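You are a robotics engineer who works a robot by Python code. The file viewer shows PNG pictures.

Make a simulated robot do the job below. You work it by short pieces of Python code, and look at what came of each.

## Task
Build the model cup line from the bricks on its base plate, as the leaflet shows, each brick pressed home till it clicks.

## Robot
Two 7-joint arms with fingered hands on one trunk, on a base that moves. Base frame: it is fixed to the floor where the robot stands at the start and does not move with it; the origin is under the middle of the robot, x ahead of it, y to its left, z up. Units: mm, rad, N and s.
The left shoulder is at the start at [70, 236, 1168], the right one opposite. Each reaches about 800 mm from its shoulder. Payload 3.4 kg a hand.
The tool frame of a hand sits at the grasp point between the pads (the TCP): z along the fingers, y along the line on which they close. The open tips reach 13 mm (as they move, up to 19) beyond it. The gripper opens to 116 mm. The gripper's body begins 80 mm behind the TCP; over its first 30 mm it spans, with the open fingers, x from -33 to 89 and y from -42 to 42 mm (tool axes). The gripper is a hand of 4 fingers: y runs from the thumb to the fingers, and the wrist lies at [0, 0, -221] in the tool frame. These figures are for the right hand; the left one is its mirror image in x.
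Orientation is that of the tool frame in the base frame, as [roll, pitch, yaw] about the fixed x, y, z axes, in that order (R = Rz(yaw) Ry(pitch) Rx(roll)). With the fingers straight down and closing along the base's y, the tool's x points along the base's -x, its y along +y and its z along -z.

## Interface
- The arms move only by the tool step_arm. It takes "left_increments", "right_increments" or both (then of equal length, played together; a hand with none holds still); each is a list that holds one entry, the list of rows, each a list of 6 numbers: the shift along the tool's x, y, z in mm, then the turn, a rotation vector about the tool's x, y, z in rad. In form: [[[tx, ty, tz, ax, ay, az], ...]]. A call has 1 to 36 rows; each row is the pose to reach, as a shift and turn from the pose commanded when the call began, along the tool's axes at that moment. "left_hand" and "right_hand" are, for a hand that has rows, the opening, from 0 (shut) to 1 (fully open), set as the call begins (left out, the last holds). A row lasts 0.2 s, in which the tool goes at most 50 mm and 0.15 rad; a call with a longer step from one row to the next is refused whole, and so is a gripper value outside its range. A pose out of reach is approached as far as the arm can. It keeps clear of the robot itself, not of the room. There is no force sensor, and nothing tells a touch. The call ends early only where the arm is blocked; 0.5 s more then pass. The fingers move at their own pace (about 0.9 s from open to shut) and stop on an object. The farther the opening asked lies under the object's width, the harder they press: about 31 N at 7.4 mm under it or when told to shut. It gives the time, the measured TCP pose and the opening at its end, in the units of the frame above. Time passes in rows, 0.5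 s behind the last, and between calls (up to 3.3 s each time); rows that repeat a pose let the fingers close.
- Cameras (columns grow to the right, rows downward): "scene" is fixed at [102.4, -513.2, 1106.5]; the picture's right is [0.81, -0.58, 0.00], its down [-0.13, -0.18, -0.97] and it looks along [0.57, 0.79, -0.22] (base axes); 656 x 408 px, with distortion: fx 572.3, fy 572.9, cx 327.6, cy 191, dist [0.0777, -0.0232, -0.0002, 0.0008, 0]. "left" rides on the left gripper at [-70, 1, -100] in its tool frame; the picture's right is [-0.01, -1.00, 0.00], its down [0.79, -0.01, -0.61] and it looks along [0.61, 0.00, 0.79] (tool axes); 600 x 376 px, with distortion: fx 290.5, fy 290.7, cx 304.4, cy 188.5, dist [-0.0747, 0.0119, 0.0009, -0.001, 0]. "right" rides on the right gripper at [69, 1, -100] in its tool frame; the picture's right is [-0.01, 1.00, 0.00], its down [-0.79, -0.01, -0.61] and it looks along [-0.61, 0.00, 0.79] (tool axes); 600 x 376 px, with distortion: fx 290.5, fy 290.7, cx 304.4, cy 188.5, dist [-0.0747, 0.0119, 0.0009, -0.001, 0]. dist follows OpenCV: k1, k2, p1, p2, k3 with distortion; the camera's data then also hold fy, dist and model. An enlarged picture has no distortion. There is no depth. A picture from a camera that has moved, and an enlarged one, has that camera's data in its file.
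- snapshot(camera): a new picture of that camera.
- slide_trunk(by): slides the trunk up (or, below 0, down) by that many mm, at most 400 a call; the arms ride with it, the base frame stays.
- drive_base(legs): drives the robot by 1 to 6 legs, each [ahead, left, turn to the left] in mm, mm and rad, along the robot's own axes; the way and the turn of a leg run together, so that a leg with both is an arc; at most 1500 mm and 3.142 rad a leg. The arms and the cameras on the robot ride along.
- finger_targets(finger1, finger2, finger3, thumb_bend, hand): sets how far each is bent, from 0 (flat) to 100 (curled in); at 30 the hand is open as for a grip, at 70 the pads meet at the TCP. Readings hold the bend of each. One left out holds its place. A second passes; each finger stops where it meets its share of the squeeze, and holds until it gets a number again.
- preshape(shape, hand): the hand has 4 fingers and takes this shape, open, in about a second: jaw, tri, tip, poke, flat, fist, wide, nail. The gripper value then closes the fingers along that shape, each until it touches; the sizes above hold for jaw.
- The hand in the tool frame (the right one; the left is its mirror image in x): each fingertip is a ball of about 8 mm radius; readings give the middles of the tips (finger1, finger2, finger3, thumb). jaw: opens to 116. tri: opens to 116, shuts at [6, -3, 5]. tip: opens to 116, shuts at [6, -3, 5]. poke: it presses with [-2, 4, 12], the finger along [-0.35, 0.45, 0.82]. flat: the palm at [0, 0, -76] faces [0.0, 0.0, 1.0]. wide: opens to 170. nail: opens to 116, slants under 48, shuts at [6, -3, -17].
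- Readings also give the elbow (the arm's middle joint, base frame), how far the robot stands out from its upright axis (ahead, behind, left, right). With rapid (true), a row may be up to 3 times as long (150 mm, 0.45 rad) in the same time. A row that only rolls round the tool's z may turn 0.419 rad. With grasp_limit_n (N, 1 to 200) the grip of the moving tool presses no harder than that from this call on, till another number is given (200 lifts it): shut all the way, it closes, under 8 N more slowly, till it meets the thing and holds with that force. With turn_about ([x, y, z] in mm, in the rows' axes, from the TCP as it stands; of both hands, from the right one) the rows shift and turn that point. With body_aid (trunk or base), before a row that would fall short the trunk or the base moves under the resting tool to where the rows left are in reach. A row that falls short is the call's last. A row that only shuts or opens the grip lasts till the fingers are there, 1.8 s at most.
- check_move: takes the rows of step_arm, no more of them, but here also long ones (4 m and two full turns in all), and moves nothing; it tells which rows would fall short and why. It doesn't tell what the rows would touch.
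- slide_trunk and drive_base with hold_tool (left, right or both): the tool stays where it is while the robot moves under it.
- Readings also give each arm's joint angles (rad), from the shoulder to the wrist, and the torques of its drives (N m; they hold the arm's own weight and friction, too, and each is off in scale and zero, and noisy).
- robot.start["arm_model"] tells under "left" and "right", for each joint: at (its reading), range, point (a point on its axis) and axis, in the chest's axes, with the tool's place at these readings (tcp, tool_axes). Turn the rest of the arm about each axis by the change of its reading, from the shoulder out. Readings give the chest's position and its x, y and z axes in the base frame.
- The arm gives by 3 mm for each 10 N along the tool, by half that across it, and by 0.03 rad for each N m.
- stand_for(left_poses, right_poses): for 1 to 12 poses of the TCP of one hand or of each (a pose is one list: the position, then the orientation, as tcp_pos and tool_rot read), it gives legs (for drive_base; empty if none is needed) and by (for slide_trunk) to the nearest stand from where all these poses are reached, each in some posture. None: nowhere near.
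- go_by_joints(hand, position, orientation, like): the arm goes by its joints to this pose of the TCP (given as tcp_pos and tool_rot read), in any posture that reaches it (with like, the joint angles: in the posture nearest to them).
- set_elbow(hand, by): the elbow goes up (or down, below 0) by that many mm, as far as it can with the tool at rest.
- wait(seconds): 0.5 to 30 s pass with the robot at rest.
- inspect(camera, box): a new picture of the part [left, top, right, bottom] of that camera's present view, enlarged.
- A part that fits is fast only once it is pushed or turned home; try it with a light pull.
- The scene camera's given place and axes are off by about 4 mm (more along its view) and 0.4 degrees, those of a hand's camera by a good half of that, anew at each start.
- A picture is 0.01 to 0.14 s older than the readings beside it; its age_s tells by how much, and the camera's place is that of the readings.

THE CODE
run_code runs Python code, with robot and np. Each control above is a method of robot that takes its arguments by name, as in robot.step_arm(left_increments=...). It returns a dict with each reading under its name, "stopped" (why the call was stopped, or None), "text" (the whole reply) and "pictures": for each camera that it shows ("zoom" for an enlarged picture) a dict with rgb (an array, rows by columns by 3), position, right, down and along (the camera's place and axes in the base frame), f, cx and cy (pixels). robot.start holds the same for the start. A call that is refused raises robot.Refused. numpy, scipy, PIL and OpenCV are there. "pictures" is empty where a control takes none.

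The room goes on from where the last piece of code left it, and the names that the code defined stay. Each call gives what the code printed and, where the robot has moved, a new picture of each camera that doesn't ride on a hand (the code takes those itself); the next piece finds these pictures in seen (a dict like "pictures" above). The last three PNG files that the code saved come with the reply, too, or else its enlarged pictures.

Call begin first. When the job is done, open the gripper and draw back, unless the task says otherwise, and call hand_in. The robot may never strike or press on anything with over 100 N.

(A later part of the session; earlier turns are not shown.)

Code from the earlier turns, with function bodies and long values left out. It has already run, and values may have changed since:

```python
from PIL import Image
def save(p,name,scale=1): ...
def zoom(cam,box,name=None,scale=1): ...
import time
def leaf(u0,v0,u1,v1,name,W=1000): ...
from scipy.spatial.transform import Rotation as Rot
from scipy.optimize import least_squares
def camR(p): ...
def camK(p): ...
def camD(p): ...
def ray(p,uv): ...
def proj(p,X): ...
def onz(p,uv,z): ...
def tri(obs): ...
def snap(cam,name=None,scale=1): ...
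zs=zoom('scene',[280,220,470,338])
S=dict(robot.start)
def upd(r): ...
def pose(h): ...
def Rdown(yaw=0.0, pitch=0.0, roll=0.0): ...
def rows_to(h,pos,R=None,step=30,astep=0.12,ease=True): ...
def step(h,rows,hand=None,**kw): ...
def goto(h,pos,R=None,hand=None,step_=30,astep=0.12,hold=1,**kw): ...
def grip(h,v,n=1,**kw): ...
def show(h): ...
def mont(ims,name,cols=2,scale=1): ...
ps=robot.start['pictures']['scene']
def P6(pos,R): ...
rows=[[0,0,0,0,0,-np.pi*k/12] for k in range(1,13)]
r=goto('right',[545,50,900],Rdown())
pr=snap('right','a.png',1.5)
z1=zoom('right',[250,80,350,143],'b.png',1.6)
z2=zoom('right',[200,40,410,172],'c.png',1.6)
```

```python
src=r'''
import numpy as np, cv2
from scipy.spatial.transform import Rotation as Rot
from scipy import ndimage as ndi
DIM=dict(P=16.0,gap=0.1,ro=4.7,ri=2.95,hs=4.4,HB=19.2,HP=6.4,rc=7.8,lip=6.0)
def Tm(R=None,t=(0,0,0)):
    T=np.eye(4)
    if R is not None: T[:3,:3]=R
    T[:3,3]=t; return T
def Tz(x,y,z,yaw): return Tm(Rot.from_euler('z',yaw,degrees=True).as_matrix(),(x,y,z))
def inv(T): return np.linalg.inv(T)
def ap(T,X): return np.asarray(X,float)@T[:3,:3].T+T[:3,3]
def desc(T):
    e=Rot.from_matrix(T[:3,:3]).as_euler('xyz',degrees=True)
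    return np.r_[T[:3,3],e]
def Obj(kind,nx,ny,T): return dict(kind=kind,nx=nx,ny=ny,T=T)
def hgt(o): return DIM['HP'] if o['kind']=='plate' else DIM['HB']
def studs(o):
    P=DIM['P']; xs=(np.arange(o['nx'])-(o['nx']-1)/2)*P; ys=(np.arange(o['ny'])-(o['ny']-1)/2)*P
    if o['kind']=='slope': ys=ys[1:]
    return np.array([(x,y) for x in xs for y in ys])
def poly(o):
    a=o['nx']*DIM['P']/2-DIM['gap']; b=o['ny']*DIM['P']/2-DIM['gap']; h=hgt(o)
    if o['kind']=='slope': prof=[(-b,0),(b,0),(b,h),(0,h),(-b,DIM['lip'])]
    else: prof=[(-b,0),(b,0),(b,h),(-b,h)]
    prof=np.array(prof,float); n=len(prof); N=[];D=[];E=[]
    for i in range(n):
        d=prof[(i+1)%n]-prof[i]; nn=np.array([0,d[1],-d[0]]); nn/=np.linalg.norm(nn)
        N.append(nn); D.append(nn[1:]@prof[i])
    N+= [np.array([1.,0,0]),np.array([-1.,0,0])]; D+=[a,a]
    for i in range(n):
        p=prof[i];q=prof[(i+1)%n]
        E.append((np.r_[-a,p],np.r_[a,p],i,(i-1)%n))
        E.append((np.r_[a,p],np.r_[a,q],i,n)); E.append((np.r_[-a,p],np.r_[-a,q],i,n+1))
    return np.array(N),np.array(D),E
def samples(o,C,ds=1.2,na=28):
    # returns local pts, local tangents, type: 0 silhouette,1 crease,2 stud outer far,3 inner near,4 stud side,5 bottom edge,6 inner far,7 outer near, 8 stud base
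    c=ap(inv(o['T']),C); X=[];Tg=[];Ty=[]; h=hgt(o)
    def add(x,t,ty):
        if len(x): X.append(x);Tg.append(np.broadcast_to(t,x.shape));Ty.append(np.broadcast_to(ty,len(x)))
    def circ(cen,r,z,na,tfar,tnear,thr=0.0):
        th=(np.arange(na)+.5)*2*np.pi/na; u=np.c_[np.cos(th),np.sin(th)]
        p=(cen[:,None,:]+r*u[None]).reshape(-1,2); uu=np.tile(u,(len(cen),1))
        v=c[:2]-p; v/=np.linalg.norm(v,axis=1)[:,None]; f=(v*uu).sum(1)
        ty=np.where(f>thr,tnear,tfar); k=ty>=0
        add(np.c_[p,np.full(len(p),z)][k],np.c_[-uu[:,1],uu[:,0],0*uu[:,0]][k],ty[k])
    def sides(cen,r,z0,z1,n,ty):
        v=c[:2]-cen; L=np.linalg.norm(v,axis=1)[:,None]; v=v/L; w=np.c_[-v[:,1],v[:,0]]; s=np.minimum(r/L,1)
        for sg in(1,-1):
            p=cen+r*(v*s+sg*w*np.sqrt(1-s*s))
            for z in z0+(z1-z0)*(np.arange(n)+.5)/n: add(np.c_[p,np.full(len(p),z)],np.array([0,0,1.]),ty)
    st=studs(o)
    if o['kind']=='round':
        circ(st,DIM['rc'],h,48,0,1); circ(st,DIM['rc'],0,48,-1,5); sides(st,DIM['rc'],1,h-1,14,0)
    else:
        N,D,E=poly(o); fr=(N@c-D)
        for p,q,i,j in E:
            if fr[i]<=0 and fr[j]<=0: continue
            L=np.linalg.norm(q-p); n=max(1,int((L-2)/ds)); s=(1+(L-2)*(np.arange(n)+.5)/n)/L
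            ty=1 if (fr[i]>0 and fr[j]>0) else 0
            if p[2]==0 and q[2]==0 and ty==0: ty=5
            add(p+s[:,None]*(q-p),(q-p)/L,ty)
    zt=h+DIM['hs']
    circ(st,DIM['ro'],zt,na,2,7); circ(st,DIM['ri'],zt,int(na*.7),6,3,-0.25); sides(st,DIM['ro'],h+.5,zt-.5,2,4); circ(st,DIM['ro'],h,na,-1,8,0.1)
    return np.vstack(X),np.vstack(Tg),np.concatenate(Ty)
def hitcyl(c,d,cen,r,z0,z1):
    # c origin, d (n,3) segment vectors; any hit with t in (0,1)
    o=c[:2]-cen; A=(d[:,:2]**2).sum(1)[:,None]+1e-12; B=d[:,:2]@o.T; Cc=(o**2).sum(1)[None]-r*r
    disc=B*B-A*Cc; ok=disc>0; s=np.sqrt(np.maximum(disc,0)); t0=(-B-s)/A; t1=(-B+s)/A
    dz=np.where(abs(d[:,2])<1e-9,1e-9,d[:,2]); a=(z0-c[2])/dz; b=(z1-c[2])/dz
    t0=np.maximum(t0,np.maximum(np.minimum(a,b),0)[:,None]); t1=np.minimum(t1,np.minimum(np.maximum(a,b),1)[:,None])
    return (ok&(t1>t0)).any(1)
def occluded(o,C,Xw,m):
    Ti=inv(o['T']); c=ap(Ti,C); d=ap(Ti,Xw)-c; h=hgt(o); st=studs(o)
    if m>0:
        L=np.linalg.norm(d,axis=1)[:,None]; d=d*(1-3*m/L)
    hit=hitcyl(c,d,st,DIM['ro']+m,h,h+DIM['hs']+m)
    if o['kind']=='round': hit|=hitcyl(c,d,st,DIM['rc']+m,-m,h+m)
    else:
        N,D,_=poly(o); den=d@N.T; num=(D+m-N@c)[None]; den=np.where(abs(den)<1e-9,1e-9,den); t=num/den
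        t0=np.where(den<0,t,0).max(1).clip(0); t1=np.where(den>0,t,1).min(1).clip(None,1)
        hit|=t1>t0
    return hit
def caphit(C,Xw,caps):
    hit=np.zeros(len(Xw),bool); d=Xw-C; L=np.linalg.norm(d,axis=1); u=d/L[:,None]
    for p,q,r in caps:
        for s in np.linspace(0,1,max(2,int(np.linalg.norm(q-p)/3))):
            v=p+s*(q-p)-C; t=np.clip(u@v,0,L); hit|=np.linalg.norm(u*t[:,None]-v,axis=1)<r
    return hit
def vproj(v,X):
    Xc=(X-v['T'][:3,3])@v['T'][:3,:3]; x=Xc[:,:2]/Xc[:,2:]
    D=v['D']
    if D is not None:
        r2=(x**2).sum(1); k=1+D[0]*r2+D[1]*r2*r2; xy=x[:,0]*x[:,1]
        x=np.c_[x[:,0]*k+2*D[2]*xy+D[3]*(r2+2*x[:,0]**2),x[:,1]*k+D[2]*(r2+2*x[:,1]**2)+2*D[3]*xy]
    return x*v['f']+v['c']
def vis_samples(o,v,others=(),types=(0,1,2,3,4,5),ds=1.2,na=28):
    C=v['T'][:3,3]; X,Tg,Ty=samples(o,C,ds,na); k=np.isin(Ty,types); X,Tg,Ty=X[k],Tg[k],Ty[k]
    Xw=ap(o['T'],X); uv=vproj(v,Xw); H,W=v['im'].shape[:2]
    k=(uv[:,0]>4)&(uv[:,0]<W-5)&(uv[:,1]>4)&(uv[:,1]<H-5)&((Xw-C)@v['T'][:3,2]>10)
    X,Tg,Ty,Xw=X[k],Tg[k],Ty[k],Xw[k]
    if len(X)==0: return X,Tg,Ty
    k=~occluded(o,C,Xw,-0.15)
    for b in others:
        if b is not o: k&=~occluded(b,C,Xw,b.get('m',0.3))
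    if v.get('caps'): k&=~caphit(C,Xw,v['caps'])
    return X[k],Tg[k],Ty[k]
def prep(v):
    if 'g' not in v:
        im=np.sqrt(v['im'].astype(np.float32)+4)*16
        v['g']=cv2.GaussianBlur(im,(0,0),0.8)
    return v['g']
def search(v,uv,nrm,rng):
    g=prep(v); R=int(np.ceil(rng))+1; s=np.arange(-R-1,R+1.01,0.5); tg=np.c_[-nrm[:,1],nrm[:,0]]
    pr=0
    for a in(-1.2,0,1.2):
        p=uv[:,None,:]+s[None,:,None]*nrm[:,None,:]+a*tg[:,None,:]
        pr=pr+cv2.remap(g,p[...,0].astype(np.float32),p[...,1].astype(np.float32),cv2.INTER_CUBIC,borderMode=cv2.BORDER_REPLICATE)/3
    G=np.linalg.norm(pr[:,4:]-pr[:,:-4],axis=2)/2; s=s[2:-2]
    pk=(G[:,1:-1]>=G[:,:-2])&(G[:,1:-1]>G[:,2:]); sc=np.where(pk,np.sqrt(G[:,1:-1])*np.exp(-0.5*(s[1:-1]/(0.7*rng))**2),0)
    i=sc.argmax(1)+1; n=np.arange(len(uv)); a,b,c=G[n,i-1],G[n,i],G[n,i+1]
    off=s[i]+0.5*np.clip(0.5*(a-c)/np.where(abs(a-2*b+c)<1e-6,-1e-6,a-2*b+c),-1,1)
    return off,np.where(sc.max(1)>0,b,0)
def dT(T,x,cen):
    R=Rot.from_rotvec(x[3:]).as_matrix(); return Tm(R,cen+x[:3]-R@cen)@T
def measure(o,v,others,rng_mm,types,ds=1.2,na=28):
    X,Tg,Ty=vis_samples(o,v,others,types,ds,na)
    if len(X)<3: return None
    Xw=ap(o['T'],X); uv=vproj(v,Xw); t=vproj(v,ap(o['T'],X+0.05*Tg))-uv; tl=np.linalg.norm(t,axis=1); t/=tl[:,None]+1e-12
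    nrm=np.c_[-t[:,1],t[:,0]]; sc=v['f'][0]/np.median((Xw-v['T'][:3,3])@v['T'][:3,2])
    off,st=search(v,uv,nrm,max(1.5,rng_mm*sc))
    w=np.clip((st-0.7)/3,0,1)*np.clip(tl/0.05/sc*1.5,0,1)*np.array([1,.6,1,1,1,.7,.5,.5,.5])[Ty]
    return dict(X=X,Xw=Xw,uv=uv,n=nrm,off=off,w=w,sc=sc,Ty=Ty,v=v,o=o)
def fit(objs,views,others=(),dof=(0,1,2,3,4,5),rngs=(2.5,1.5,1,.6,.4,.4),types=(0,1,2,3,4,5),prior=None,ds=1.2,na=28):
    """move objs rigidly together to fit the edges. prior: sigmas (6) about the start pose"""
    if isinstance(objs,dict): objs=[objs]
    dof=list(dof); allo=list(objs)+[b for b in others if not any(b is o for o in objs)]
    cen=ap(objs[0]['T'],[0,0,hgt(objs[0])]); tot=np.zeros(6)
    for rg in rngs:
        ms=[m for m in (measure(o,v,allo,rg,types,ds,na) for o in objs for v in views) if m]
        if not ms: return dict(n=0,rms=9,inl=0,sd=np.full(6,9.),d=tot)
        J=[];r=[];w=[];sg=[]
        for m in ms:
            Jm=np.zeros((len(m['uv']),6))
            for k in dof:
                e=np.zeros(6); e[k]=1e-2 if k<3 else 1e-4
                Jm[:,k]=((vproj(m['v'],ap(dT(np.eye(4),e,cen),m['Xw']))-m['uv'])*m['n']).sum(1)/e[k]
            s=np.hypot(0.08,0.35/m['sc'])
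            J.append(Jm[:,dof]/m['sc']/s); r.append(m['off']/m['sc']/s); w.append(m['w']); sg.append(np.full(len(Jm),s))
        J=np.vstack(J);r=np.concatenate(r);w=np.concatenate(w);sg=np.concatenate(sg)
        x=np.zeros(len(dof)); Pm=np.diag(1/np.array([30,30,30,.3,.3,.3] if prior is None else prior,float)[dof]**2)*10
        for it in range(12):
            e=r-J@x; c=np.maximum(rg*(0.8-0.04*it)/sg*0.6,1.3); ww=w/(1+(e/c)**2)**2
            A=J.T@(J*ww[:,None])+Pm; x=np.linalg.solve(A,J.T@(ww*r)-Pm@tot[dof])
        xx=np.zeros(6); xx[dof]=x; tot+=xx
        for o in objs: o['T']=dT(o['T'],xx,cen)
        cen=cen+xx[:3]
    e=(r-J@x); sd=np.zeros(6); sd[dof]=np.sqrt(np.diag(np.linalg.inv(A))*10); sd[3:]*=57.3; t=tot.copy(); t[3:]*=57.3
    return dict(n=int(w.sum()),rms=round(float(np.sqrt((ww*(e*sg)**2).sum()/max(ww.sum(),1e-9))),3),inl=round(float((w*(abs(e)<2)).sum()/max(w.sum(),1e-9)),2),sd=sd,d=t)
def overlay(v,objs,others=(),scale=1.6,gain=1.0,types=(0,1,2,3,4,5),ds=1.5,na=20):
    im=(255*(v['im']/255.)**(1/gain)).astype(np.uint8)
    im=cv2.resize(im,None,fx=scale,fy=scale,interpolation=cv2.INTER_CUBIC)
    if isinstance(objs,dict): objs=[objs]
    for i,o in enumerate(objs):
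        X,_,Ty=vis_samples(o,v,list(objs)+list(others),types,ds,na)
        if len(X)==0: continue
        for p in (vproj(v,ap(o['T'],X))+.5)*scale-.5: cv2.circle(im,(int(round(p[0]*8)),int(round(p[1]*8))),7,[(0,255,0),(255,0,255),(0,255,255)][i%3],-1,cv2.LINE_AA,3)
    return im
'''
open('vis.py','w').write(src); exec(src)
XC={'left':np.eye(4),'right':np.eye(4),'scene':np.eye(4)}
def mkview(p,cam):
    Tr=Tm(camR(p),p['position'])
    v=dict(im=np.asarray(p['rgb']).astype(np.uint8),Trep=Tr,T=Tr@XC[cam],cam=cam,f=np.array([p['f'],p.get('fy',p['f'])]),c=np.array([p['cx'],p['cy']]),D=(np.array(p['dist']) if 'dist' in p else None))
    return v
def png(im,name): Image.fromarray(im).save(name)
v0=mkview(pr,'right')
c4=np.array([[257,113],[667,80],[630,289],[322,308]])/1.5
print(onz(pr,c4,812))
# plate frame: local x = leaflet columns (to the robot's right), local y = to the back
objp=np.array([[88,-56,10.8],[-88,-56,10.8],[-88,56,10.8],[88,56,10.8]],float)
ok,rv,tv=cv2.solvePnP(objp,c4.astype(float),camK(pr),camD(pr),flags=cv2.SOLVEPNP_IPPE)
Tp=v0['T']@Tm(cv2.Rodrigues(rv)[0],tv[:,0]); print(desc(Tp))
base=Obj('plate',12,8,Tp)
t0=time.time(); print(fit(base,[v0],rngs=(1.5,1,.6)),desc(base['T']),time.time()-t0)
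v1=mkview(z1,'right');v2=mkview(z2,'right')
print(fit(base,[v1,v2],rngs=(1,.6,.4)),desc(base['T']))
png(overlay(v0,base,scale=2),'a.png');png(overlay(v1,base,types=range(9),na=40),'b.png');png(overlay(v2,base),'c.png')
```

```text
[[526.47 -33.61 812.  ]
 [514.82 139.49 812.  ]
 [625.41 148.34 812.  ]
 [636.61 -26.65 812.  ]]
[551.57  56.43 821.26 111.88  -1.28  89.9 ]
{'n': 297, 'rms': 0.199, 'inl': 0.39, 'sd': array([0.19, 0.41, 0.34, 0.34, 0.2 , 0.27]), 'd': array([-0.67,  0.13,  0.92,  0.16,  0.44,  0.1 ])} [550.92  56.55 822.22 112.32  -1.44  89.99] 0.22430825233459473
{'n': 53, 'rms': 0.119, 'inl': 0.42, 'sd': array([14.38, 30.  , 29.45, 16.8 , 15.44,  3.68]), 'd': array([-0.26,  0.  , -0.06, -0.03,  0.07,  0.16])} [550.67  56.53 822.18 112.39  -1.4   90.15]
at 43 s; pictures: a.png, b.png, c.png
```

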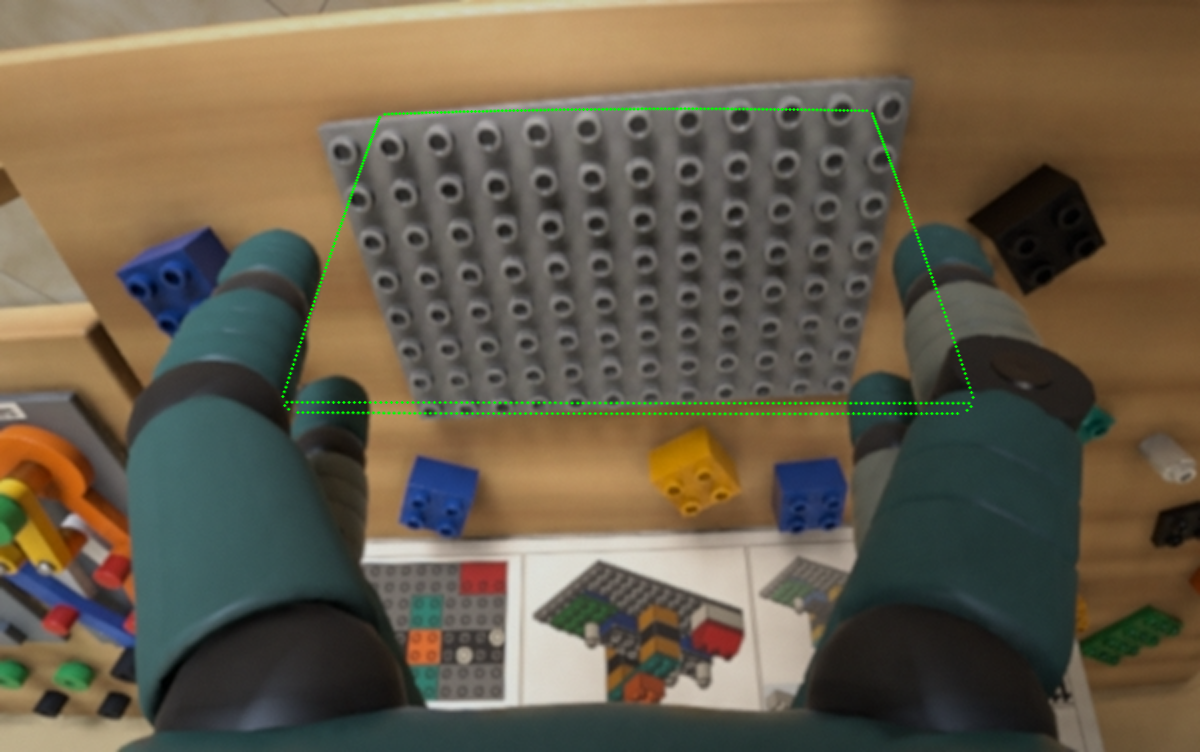

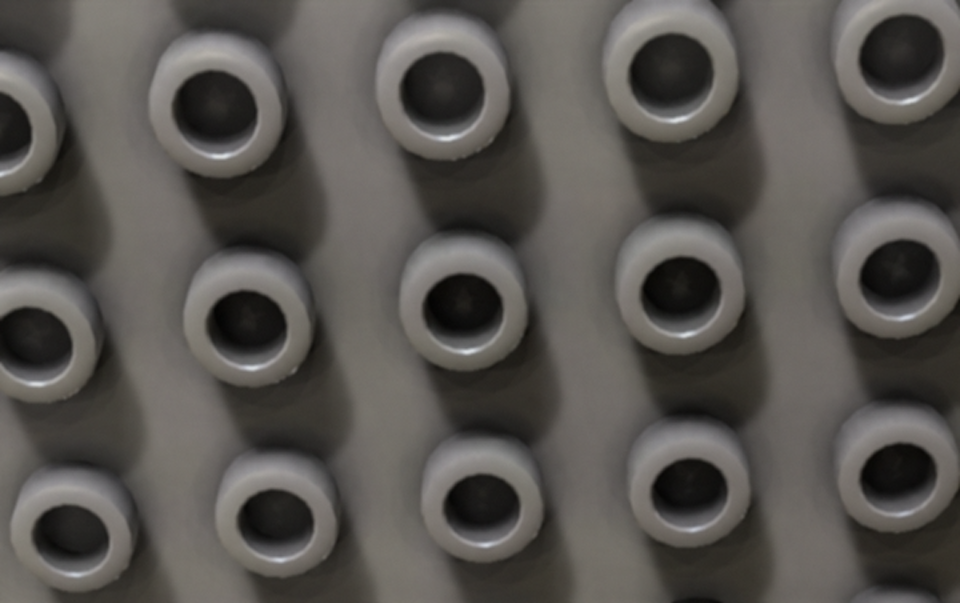

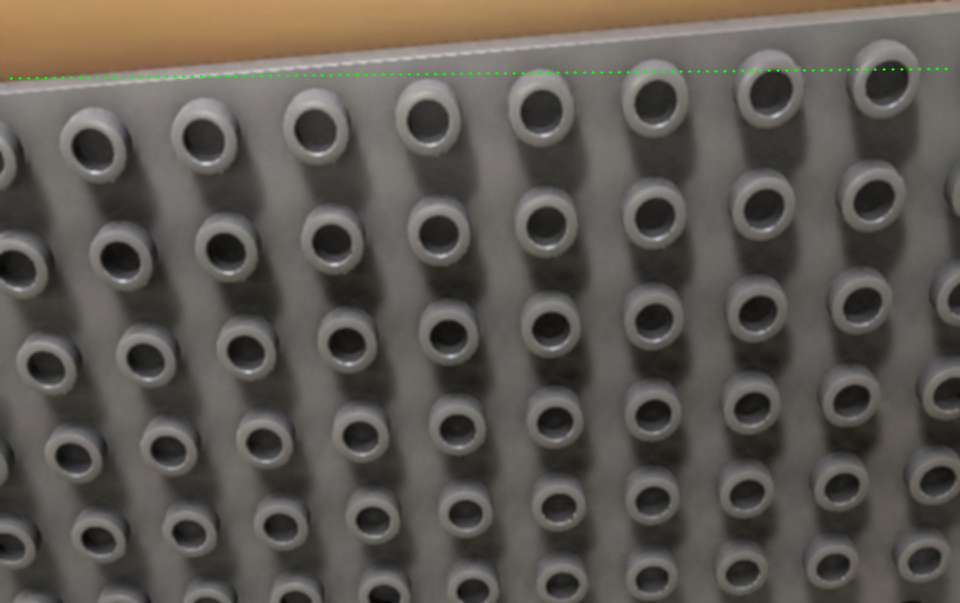

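```python
ok,rv,tv=cv2.solvePnP(objp,c4.astype(float),camK(pr),camD(pr),flags=cv2.SOLVEPNP_SQPNP)
Tp=v0['T']@Tm(cv2.Rodrigues(rv)[0],tv[:,0]); print(desc(Tp))
base=Obj('plate',12,8,Tp)
t0=time.time(); print(fit(base,[v0],rngs=(1.5,1,.6)),desc(base['T']),time.time()-t0)
print(fit(base,[v1,v2],rngs=(1,.6,.4)),desc(base['T']))
png(overlay(v0,base,scale=2),'a.png');png(overlay(v1,base,types=range(9),na=40),'b.png');png(overlay(v2,base),'c.png')
```

```text
[576.98  56.69 799.09   0.41   0.49 -85.96]
{'n': 3043, 'rms': 0.199, 'inl': 0.75, 'sd': array([0.05, 0.04, 0.1 , 0.08, 0.09, 0.04]), 'd': array([ 0.37, -0.3 ,  0.93, -0.71,  0.98, -0.29])} [577.24  56.31 800.02  -0.61  -0.15 -86.25] 0.2702023983001709
{'n': 1908, 'rms': 0.083, 'inl': 0.85, 'sd': array([0.04, 0.02, 0.07, 0.08, 0.11, 0.03]), 'd': array([ 0.21,  0.57, -0.48, -0.03, -0.32,  0.07])} [577.49  56.87 799.54  -0.3   -0.2  -86.18]
at 43 s; pictures: a.png, b.png, c.png
```

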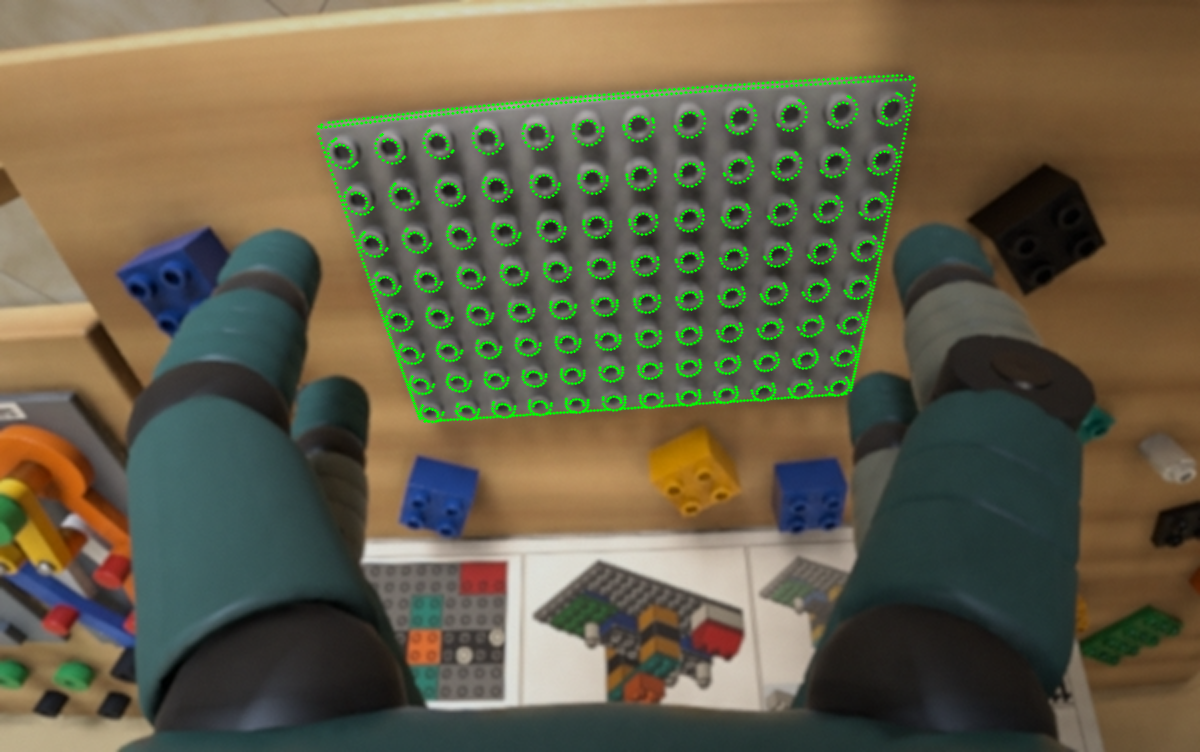

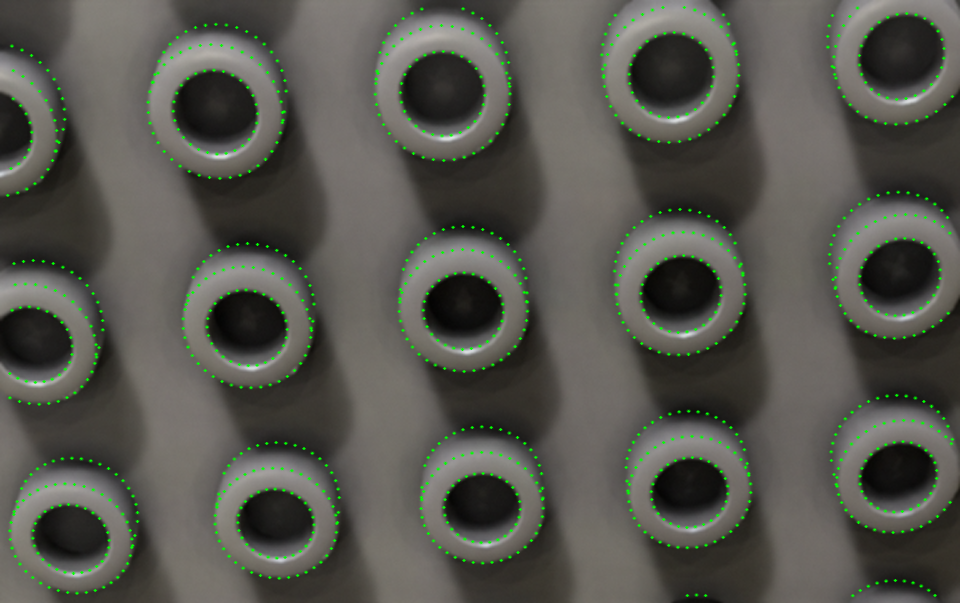

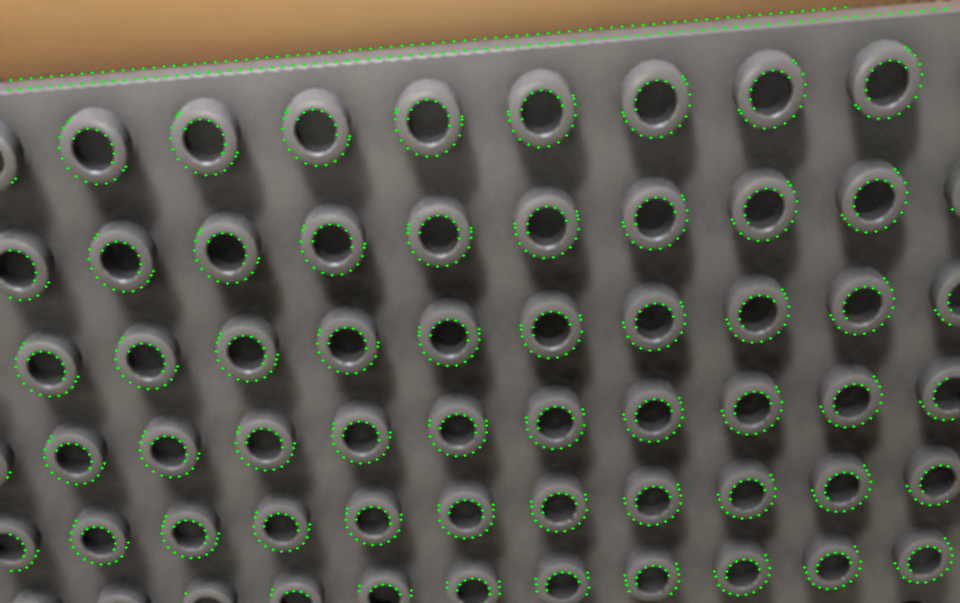

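```python
LAST={}
def camfull(cam):
    p=robot.snapshot(camera=cam)['pictures'][cam]; LAST[cam]=mkview(p,cam); return LAST[cam]
def zview(cam,Xw,vfull=None,pad=4,minw=None):
    vf=vfull or LAST[cam]; vv=dict(vf,T=vf['Trep']@XC[cam]); H,W=vf['im'].shape[:2]
    uv=vproj(vv,np.array(Xw,float).reshape(-1,3)); lo=uv.min(0)-pad; hi=uv.max(0)+pad; c=(lo+hi)/2
    w=max(hi[0]-lo[0],(hi[1]-lo[1])*W/H,minw or W/6); w=min(w,W); h=w*H/W
    x0=np.clip(c[0]-w/2,0,W-w); y0=np.clip(c[1]-h/2,0,H-h)
    return mkview(zoom(cam,[int(x0),int(y0),int(min(W,np.ceil(x0+w))),int(min(H,np.ceil(y0+h)))]),cam)
def corners(o,m=0):
    a=o['nx']*8+m;b=o['ny']*8+m
    return ap(o['T'],[(x,y,z) for x in(-a,a) for y in(-b,b) for z in(0,hgt(o)+3.5)])
DIM.update(hs=3.4,ro=4.8)
sfull=camfull('scene')
bs=Obj('plate',12,8,base['T'].copy())
sv0=zview('scene',corners(bs))
png(overlay(sv0,bs),'a.png')
# start from picked corners
cs=np.array([[60,273],[580,522],[958,377],[415,168]])/1.6
vs=mkview(zs,'scene')
op=np.array([[-95.9,-63.9,6.4],[95.9,-63.9,6.4],[95.9,63.9,6.4]])
def f(x): return (vproj(vs,ap(dT(base['T'],np.r_[x[:3],0,0,x[3]],base['T'][:3,3]),op))-cs[:3]).ravel()
x=least_squares(f,np.zeros(4)).x; print(x,f(x)); bs['T']=dT(base['T'],np.r_[x[:3],0,0,x[3]],base['T'][:3,3])
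sv=[zview('scene',ap(bs['T'],[p])) for p in[(70,-40,6),(-60,-30,6),(60,45,6),(-30,30,6)]]
print(fit(bs,[sv0]),desc(bs['T']))
print(fit(bs,sv,rngs=(1,.6,.5)),desc(bs['T']))
png(overlay(sv[0],bs,types=range(9)),'b.png')
def cost(o,views,types,**k):
    oo=dict(o,T=o['T'].copy()); fit(oo,views,rngs=(.7,.5),types=types,**k)
    ms=[measure(oo,v,[oo],.7,types) for v in views]
    e=np.concatenate([m['off']/m['sc'] for m in ms]); w=np.concatenate([m['w'] for m in ms])
    return float((w*e*e/(e*e+.2**2)).sum()/w.sum())
def scan(key,vals,o,views,types=(0,1,2,3,4,5),**k):
    old=DIM[key]; out=[]
    for x in vals: DIM[key]=x; out.append(cost(o,views,types,**k))
    DIM[key]=old; print(key,[(round(float(a),2),round(b,3)) for a,b in zip(vals,out)])
scan('hs',np.arange(3,4.3,.2),bs,sv,(0,1,2,3,4,5,8)); scan('HP',np.arange(5.8,7.1,.2),bs,sv); scan('ro',np.arange(4.5,5,.1),bs,sv)
scan('ro',np.arange(4.5,5,.1),base,[v1,v2]); scan('ri',np.arange(2.7,3.2,.1),base,[v1,v2]); scan('gap',np.arange(-.1,.5,.1),bs,sv)
```

```text
[ 7.19  4.29  4.91 -0.01] [-0.15  1.77 -0.67 -1.5   0.88  0.05]
{'n': 2885, 'rms': 0.123, 'inl': 0.62, 'sd': array([0.24, 0.29, 0.15, 0.02, 0.03, 0.03]), 'd': array([-2.13, -1.9 ,  2.08,  0.58,  0.09,  0.04])} [582.55  59.32 806.53  -0.35   0.38 -86.49]
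{'n': 7170, 'rms': 0.097, 'inl': 0.56, 'sd': array([0.14, 0.17, 0.09, 0.01, 0.01, 0.02]), 'd': array([ 0.14, -0.08, -0.01, -0.03, -0.13, -0.03])} [582.7   59.24 806.52  -0.22   0.35 -86.52]
hs [(3.0, 0.37), (3.2, 0.384), (3.4, 0.445), (3.6, 0.416), (3.8, 0.332), (4.0, 0.299), (4.2, 0.334)]
HP [(5.8, 0.395), (6.0, 0.405), (6.2, 0.422), (6.4, 0.457), (6.6, 0.453), (6.8, 0.337), (7.0, 0.337)]
ro [(4.5, 0.458), (4.6, 0.436), (4.7, 0.436), (4.8, 0.457), (4.9, 0.463)]
ro [(4.5, 0.19), (4.6, 0.2), (4.7, 0.267), (4.8, 0.363), (4.9, 0.458)]
ri [(2.7, 0.278), (2.8, 0.278), (2.9, 0.324), (3.0, 0.413), (3.1, 0.472)]
gap [(-0.1, 0.447), (0.0, 0.453), (0.1, 0.457), (0.2, 0.459), (0.3, 0.453), (0.4, 0.444)]
at 43 s; pictures: a.png, b.png
```

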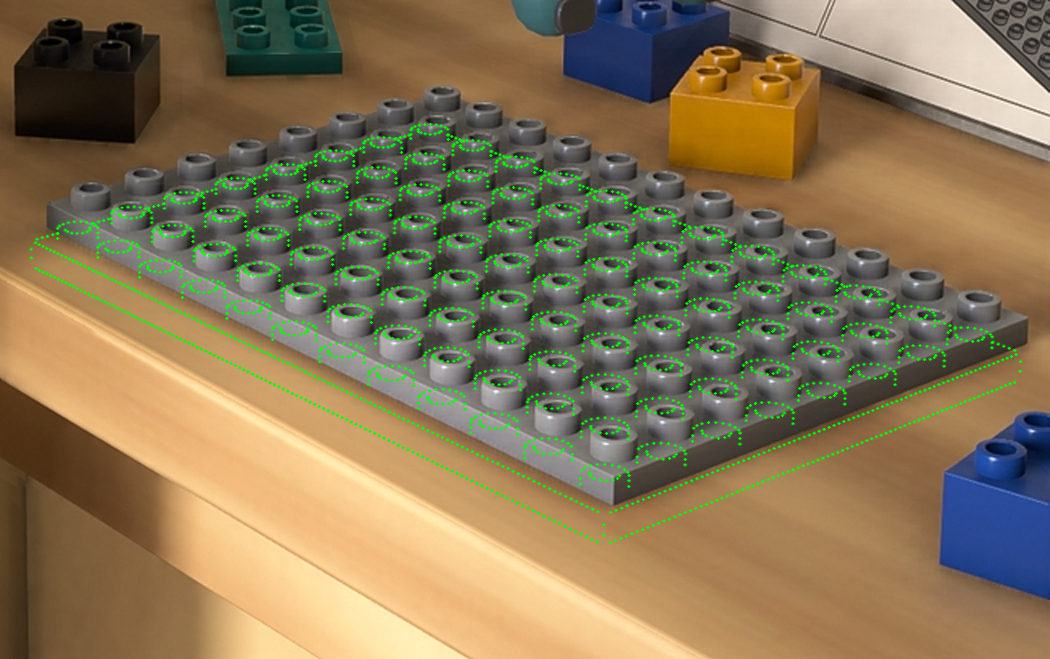

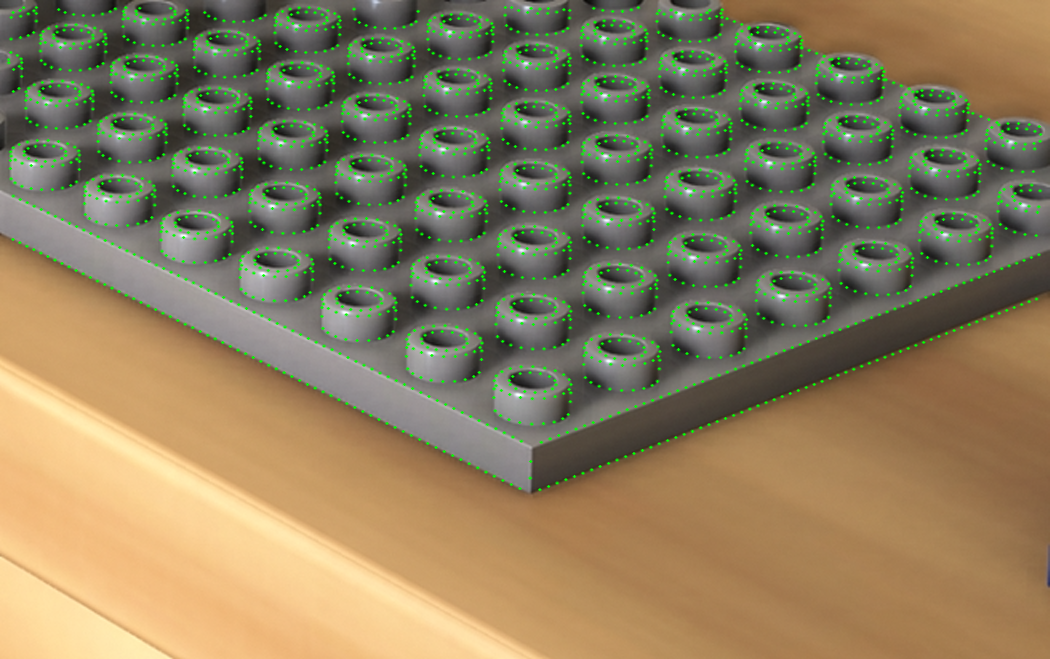

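```python
DIM.update(hs=4.0,ro=4.62,ri=2.8)
print(fit(bs,sv,rngs=(1,.6,.5)),desc(bs['T']));print(fit(base,[v1,v2],rngs=(1,.6,.4)),desc(base['T']))
scan('hs',np.arange(3.6,4.7,.1),bs,sv,(0,1,2,3,4,5,8)); scan('HP',np.arange(6,6.9,.2),bs,sv); scan('ro',np.arange(4.4,4.9,.1),bs,sv);scan('ri',np.arange(2.6,3.2,.1),bs,sv);scan('gap',np.arange(-.1,.5,.1),bs,sv)
scan('ro',np.arange(4.4,4.8,.05),base,[v1,v2]); scan('ri',np.arange(2.6,3.0,.05),base,[v1,v2]);
XC['scene']=inv(sv0['Trep'])@base['T']@inv(bs['T'])@sv0['Trep']; print('scene corr',desc(XC['scene']))
def coarse(o,views,xy=10,dxy=1.0,yaws=np.arange(-45,45,3),others=(),types=(0,1,2,3,5),caps=True):
    # brute force search of x,y,yaw by oriented gradients
    best=(-1,None); T0=o['T'].copy(); g=np.arange(-xy,xy+.01,dxy); DX=np.array([(a,b,0) for a in g for b in g])
    pre=[]
    for v in views:
        Xc=ap(T0,[0,0,hgt(o)]); sc=v['f'][0]/((Xc-v['T'][:3,3])@v['T'][:3,2])
        im=cv2.GaussianBlur(prep(v),(0,0),max(.6,0.45*dxy*sc)); gx=cv2.Sobel(im,cv2.CV_32F,1,0)/8*sc; gy=cv2.Sobel(im,cv2.CV_32F,0,1)/8*sc
        pre.append(np.dstack([(gx*gx).sum(2),(gx*gy).sum(2),(gy*gy).sum(2)]))
    for yw in yaws:
        T=dT(T0,np.r_[0,0,0,0,0,np.radians(yw)],T0[:3,3]); oo=dict(o,T=T); tot=np.zeros(len(DX)); cnt=0
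        for v,Q in zip(views,pre):
            X,Tg,Ty=vis_samples(oo,v,[b for b in others if b is not o],types,2.0,12)
            if len(X)==0: continue
            Xw=ap(T,X); t=vproj(v,ap(T,X+.05*Tg))-vproj(v,Xw); t/=np.linalg.norm(t,axis=1)[:,None]+1e-12; n=np.c_[-t[:,1],t[:,0]]
            uv=vproj(v,(Xw[None]+DX[:,None]).reshape(-1,3)).reshape(len(DX),-1,2).astype(np.float32)
            q=cv2.remap(Q,uv[...,0],uv[...,1],cv2.INTER_LINEAR)
            a=q[...,0]*n[:,0]**2+2*q[...,1]*n[:,0]*n[:,1]+q[...,2]*n[:,1]**2; b=q[...,0]+q[...,2]-a
            s=np.sqrt(np.maximum(a,0))-np.sqrt(np.maximum(b,0)); tot+=np.tanh(s/12).sum(1); cnt+=len(X)
        tot/=max(cnt,1); i=tot.argmax()
        if tot[i]>best[0]: best=(float(tot[i]),Tm(None,DX[i])@T)
    o['T']=best[1]; return round(best[0],2)
ZT=base['T'][2,3]
B={}
sfull=camfull('scene'); ims=[]
for k,px in {'blueD':(459,313),'yelC':(508,299),'blueC':(479,270)}.items():
    pp=dict(ps,position=sfull['T'][:3,3],right=sfull['T'][:3,0],down=sfull['T'][:3,1],along=sfull['T'][:3,2])
    c=onz(pp,px,ZT+19)[0]; o=B[k]=Obj('brick',2,2,Tz(c[0],c[1],ZT,0)); v=zview('scene',corners(o,8))
    print(k,coarse(o,[v],xy=20),fit(o,[v],dof=(0,1,2,5),rngs=(1.5,1,.6,.5)),desc(o['T'])); ims.append(overlay(v,o,scale=1,types=range(9)))
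    scan('HB',np.arange(18.6,19.9,.2),o,[v],dof=(0,1,2,5));scan('gap',np.arange(-.1,.5,.1),o,[v],dof=(0,1,5)); scan('hs',np.arange(3.6,4.7,.2),o,[v],dof=(0,1,2,5))
mont(ims,'a.png')
```

```text
{'n': 7167, 'rms': 0.067, 'inl': 0.85, 'sd': array([0.11, 0.13, 0.07, 0.01, 0.01, 0.01]), 'd': array([-0.08, -0.02,  0.03, -0.01, -0.28,  0.  ])} [582.65  59.22 806.55   0.06   0.32 -86.52]
{'n': 1919, 'rms': 0.064, 'inl': 0.9, 'sd': array([0.03, 0.02, 0.07, 0.07, 0.09, 0.03]), 'd': array([ 0.05, -0.03,  0.22,  0.08, -0.18, -0.04])} [577.55  56.85 799.76  -0.11  -0.14 -86.22]
hs [(3.6, 0.304), (3.7, 0.291), (3.8, 0.275), (3.9, 0.254), (4.0, 0.23), (4.1, 0.217), (4.2, 0.227), (4.3, 0.243), (4.4, 0.268), (4.5, 0.293), (4.6, 0.308)]
HP [(6.0, 0.203), (6.2, 0.201), (6.4, 0.217), (6.6, 0.228), (6.8, 0.225)]
ro [(4.4, 0.267), (4.5, 0.234), (4.6, 0.216), (4.7, 0.235), (4.8, 0.267)]
ri [(2.6, 0.223), (2.7, 0.216), (2.8, 0.217), (2.9, 0.24), (3.0, 0.275), (3.1, 0.312), (3.2, 0.35)]
gap [(-0.1, 0.23), (0.0, 0.224), (0.1, 0.217), (0.2, 0.207), (0.3, 0.198), (0.4, 0.19)]
ro [(4.4, 0.31), (4.45, 0.27), (4.5, 0.234), (4.55, 0.207), (4.6, 0.192), (4.65, 0.194), (4.7, 0.211), (4.75, 0.242)]
ri [(2.6, 0.325), (2.65, 0.287), (2.7, 0.249), (2.75, 0.216), (2.8, 0.192), (2.85, 0.183), (2.9, 0.192), (2.95, 0.222)]
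scene corr [ 0.25  1.53 -2.45 -0.46 -0.25 -0.22]
blueD 0.96 {'n': 226, 'rms': 0.063, 'inl': 0.92, 'sd': array([1.01, 0.86, 0.62, 0.  , 0.  , 0.21]), 'd': array([ 4.22,  3.87, -2.72,  0.  ,  0.  ,  1.15])} [ 579.46 -103.65  797.04    0.      0.     16.15]
HB [(18.6, 0.39), (18.8, 0.253), (19.0, 0.229), (19.2, 0.17), (19.4, 0.14), (19.6, 0.175), (19.8, 0.237)]
gap [(-0.1, 0.284), (0.0, 0.233), (0.1, 0.171), (0.2, 0.166), (0.3, 0.239), (0.4, 0.323)]
hs [(3.6, 0.314), (3.8, 0.256), (4.0, 0.17), (4.2, 0.127), (4.4, 0.178), (4.6, 0.275)]
yelC 0.9 {'n': 214, 'rms': 0.065, 'inl': 0.8, 'sd': array([1.4 , 1.  , 0.74, 0.  , 0.  , 0.21]), 'd': array([ 5.65,  4.19, -2.74,  0.  ,  0.  ,  0.36])} [ 656.65 -111.91  797.02    0.      0.     27.36]
HB [(18.6, 0.327), (18.8, 0.376), (19.0, 0.265), (19.2, 0.225), (19.4, 0.19), (19.6, 0.2), (19.8, 0.24)]
gap [(-0.1, 0.342), (0.0, 0.279), (0.1, 0.226), (0.2, 0.19), (0.3, 0.224), (0.4, 0.306)]
hs [(3.6, 0.342), (3.8, 0.269), (4.0, 0.225), (4.2, 0.205), (4.4, 0.242), (4.6, 0.267)]
blueC 0.87 {'n': 221, 'rms': 0.081, 'inl': 0.88, 'sd': array([1.38, 1.12, 0.68, 0.  , 0.  , 0.36]), 'd': array([ 7.21,  5.8 , -3.21,  0.  ,  0.  , -0.31])} [702.56 -29.52 796.55   0.     0.   -21.31]
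HB [(18.6, 0.396), (18.8, 0.358), (19.0, 0.318), (19.2, 0.254), (19.4, 0.199), (19.6, 0.204), (19.8, 0.256)]
gap [(-0.1, 0.34), (0.0, 0.3), (0.1, 0.256), (0.2, 0.241), (0.3, 0.299), (0.4, 0.346)]
hs [(3.6, 0.303), (3.8, 0.323), (4.0, 0.254), (4.2, 0.189), (4.4, 0.2), (4.6, 0.277)]
at 43 s; pictures: a.png
```

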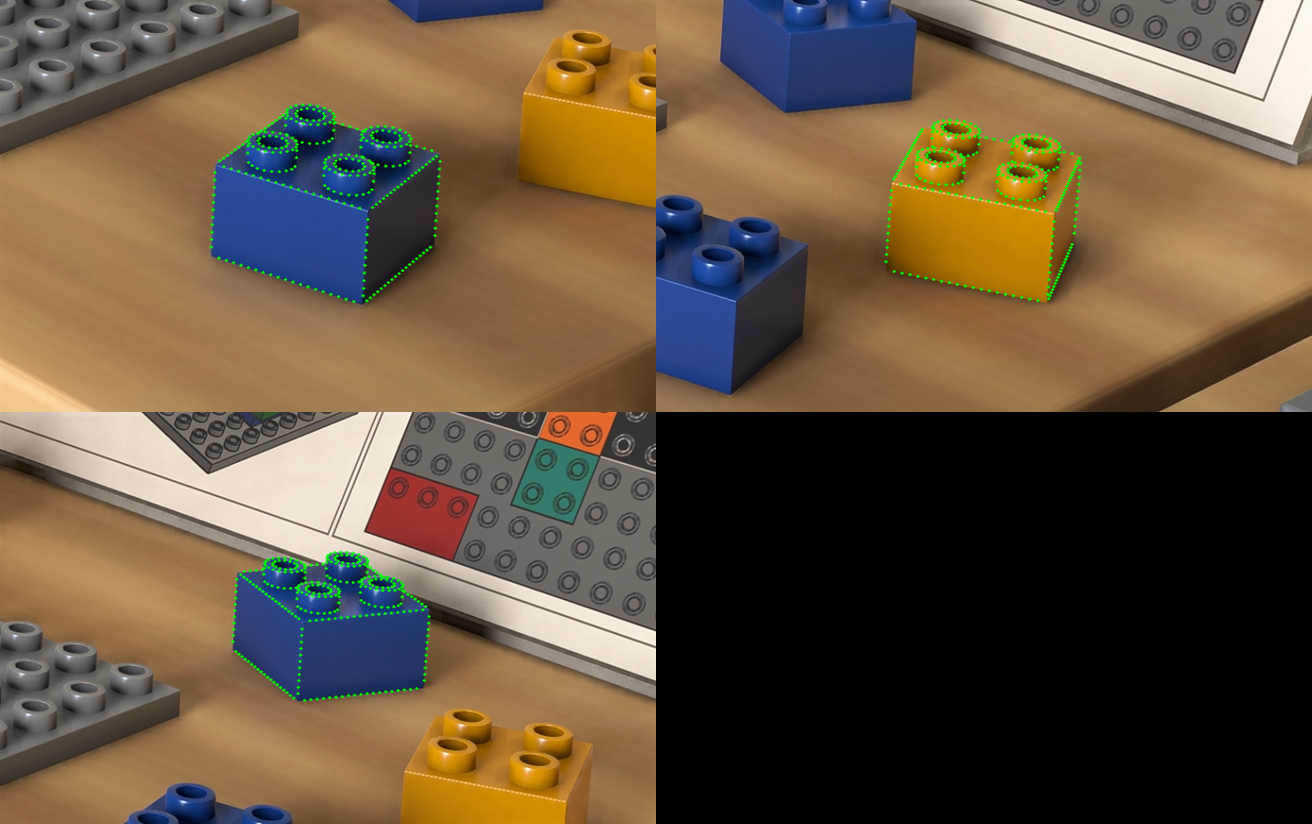

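```python
DIM.update(hs=4.1,ro=4.62,ri=2.83,gap=0.28)
def nomount(h):
    sx=1 if h=='right' else -1
    p=LAST[h]; pos,R=pose(h); return inv(Tm(R,pos))@p['Trep']
camfull('right');camfull('left')
MN={h:nomount(h) for h in('left','right')}
for h in MN: print(h); print(np.round(MN[h],4).tolist())
pt=dict(pr,position=MN['right'][:3,3],right=MN['right'][:3,0],down=MN['right'][:3,1],along=MN['right'][:3,2])
def onx(uv,x):
    d=ray(pt,uv); o=pt['position']; return o+d*((x-o[0])/d[:,0])[:,None]
print('w116',onx([(137,137),(108,205),(125,335),(470,136),(508,195),(465,335)],19))
print('w32',onx([(243,130),(215,148),(133,200),(140,338),(362,130),(392,148),(478,187),(465,338)],19))
print('nail32',onx([(235,158),(178,178),(55,228),(140,338),(372,160),(430,178),(555,212),(465,338)],19))
```

```text
left
[[-0.0103, 0.7953, 0.6061, -69.8886], [-0.9999, -0.0092, -0.0049, 1.5287], [0.0017, -0.6061, 0.7954, -99.9666], [0.0, 0.0, 0.0, 1.0]]
right
[[-0.0083, -0.796, -0.6052, 69.3082], [1.0, -0.008, -0.0033, 3.1784], [-0.0022, -0.6052, 0.7961, -99.9673], [0.0, 0.0, 0.0, 1.0]]
w116 [[ 19.   -62.36   0.34]
 [ 19.   -51.5  -40.57]
 [ 19.   -29.04 -76.32]
 [ 19.    66.9   -1.13]
 [ 19.    61.16 -37.57]
 [ 19.    31.06 -76.62]]
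w32 [[ 19.   -21.2    4.6 ]
 [ 19.   -28.84  -9.57]
 [ 19.   -45.21 -38.45]
 [ 19.   -26.06 -76.77]
 [ 19.    25.54   3.72]
 [ 19.    33.85 -10.61]
 [ 19.    53.98 -33.69]
 [ 19.    30.84 -77.15]]
nail32 [[ 19.   -20.31 -16.6 ]
 [ 19.   -35.84 -27.94]
 [ 19.   -61.15 -49.62]
 [ 19.   -26.06 -76.77]
 [ 19.    25.21 -18.58]
 [ 19.    41.04 -29.01]
 [ 19.    70.54 -45.05]
 [ 19.    30.84 -77.15]]
at 43 s; pictures: none, as the robot has not moved
```

```python
r=robot.snapshot(camera='right'); print(r.keys(), r['text']); print(r['pictures']['right']['position'])
show('right')
for i in range(3):
    r=upd(robot.wait(seconds=0.5)); show('right'); p=snap('right'); print(p['position'], S['time'])
camfull('right');camfull('left')
MN={h:nomount(h) for h in('left','right')}
for h in MN: print(h); print(np.round(MN[h],4).tolist())
```

```text
dict_keys(['stopped', 'text', 'taken', 'pictures']) taken
[ 474.5   51.4 1001.2]
right [544.2, 48.4, 901.5] [3.138, 0.004, 3.139] w 115.9 bend [30.0, 30.0, 30.0, 30.0] tips [[19.7, 65.7, 4.9], [-18.9, 64.8, 4.7], [-18.4, -64.8, 4.4], [18.8, -66.0, 5.3]]
right [544.4, 48.5, 901.6] [3.14, 0.002, 3.139] w 115.9 bend [30.0, 30.0, 30.0, 30.0] tips [[19.7, 65.7, 4.9], [-18.9, 64.8, 4.7], [-18.4, -64.8, 4.4], [18.8, -66.0, 5.3]]
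[ 474.5   51.9 1002.2] 43.6
right [544.4, 48.7, 901.6] [3.14, 0.002, 3.139] w 115.9 bend [30.0, 30.0, 30.0, 30.0] tips [[19.7, 65.7, 4.9], [-18.9, 64.8, 4.7], [-18.4, -64.8, 4.4], [18.8, -66.0, 5.3]]
[ 474.6   52.1 1002.2] 44.1
right [544.4, 48.7, 901.6] [3.14, 0.002, 3.139] w 115.9 bend [30.0, 30.0, 30.0, 30.0] tips [[19.7, 65.7, 4.9], [-18.9, 64.8, 4.7], [-18.4, -64.8, 4.4], [18.8, -66.0, 5.3]]
[ 474.6   52.1 1002.2] 44.6
left
[[-0.0103, 0.7954, 0.606, -69.9879], [-0.9999, -0.0092, -0.0049, 1.6294], [0.0016, -0.606, 0.7954, -99.9667], [0.0, 0.0, 0.0, 1.0]]
right
[[-0.0105, -0.7949, -0.6067, 69.6072], [0.9999, -0.0092, -0.0053, 3.3795], [-0.0013, -0.6067, 0.7949, -100.7342], [0.0, 0.0, 0.0, 1.0]]
at 45 s; pictures: scene
```

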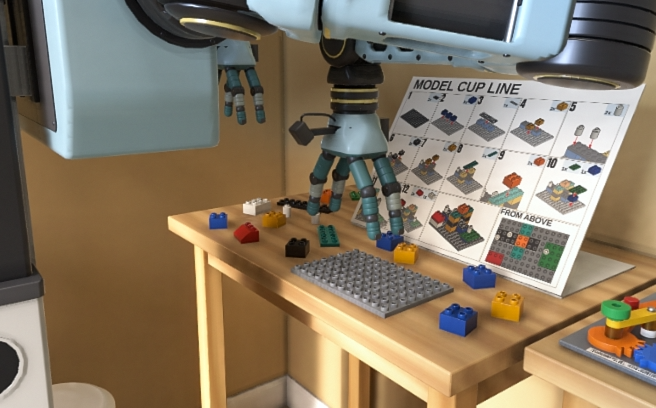

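```python
MN={'right':Tm(np.array([[-0.0095,-0.7954,-0.606],[1,-0.0088,-0.0043],[-0.0019,-0.606,0.7954]]),(69,1,-100)),
    'left':Tm(np.array([[-0.0103,0.7954,0.606],[-0.9999,-0.0092,-0.0049],[0.0016,-0.606,0.7954]]),(-70,1,-100))}
for h in MN:
    U,_,V=np.linalg.svd(MN[h][:3,:3]); MN[h][:3,:3]=U@V
def fcaps(h,Ttool):
    caps=[]
    for t in S[h+'_fingertips']:
        t=np.array(t,float); s=np.sign(t[1]) if abs(t[1])>2 else 1; a=abs(t[1]); x=19*np.sign(t[0])
        if S[h+'_shape']=='nail' and t[2]<-8: kn=np.array([x,s*(62+0.2*a),-47])
        else: kn=np.array([x,s*(46+0.15*a),-37])
        m=t+(kn-t)*0.4
        caps+= [(ap(Ttool,t),ap(Ttool,m),9.5),(ap(Ttool,m),ap(Ttool,kn),11),(ap(Ttool,kn),ap(Ttool,[x,s*28,-77]),13)]
    return caps
TOOLX={h:inv(MN[h]) for h in MN}   # true camera -> tool
def toolT(v): return v['Trep']@XC[v['cam']]@TOOLX[v['cam']]
def zv(h,X,**k):
    v=zview(h,X,**k)
    if h!='scene': v['caps']=fcaps(h,toolT(v))
    return v
def settle(t=0.5): return upd(robot.wait(seconds=t))
def plateviews(h):
    vf=camfull(h); vf['caps']=fcaps(h,toolT(vf))
    return vf,[mkv(h,b) for b in ([150,10,330,123],[280,10,460,123],[150,120,330,233],[280,120,460,233])]
def mkv(h,box):
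    v=mkview(zoom(h,box),h); v['caps']=fcaps(h,toolT(v)); return v
CAL={'right':[],'left':[]}
def calshot(h):
    settle(); vf,vs_=plateviews(h); o=dict(base,T=base['T'].copy())
    coarse(o,[vf],xy=6,yaws=[-1,0,1],types=(0,2,3,5))
    fit(o,[vf],rngs=(2,1.5,1)); f=fit(o,vs_,rngs=(1.2,.8,.5,.4),na=16)
    pos,R=pose(h); CAL[h].append(dict(Tcp=Tm(R,pos),Trep=vf['Trep'],CO=inv(vf['T'])@o['T'],vs=vs_,q=S[h+'_joint angles']))
    print(f['n'],f['rms'],f['inl'],desc(o['T']),'| cam-tcp',desc(inv(Tm(R,pos))@vf['Trep']@inv(MN[h])))
for pos,ang in [([545,50,900],(0,0,0)),([560,20,900],(30,0,0)),([560,90,900],(-30,0,0)),([555,50,900],(0,15,0)),([555,50,900],(0,-15,0)),([550,40,900],(0,0,15)),([550,60,900],(0,0,-15)),([530,50,960],(0,0,0)),([570,50,865],(0,0,0)),([570,10,880],(0,0,0)),([570,100,880],(0,0,0))]:
    goto('right',pos,Rdown(*ang)); calshot('right')
```

```text
2585 0.058 0.88 [577.6   55.61 799.74  -0.26  -0.14 -86.25] | cam-tcp [-0.43 -1.05  0.41  0.23 -0.19 -0.01]
2384 0.06 0.88 [577.99  55.92 799.76  -0.08  -0.27 -86.3 ] | cam-tcp [ 0.25 -0.67  0.55  0.26 -0.09 -0.06]
2360 0.063 0.89 [577.46  54.37 800.24  -0.32   0.05 -86.27] | cam-tcp [-0.98 -0.85 -0.76  0.19  0.12 -0.06]
2279 0.064 0.92 [577.62  54.75 799.67  -0.13  -0.05 -86.2 ] | cam-tcp [-0.01 -1.81  0.9  -0.02 -0.   -0.09]
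2232 0.062 0.87 [576.9   55.87 800.35  -0.22  -0.1  -86.23] | cam-tcp [ 0.54 -0.5   0.45  0.08 -0.19 -0.06]
2081 0.059 0.89 [578.28  55.14 801.2   -0.2   -0.12 -86.41] | cam-tcp [ 0.31 -0.68 -0.69  0.1   0.03  0.07]
2249 0.06 0.88 [577.79  56.54 799.35  -0.24  -0.18 -86.24] | cam-tcp [-1.35  0.66  0.35  0.06 -0.07  0.1 ]
2715 0.071 0.85 [576.97  56.55 799.71  -0.34  -0.02 -86.24] | cam-tcp [ 1.35 -0.01  1.27 -0.05 -0.03 -0.02]
1964 0.058 0.91 [577.83  54.43 800.39  -0.25  -0.12 -86.27] | cam-tcp [ 0.19 -1.3  -0.21  0.1   0.05 -0.03]
1863 0.059 0.91 [576.57  55.35 799.12  -0.2   -0.21 -86.31] | cam-tcp [ 0.89  0.09  1.4   0.16 -0.12  0.02]
1757 0.056 0.91 [578.55  55.18 799.93  -0.18   0.01 -86.18] | cam-tcp [-0.22 -1.8  -1.36  0.01 -0.06 -0.06]
at 67 s; pictures: scene, 173_zoom.png, 174_zoom.png, 175_zoom.png
```

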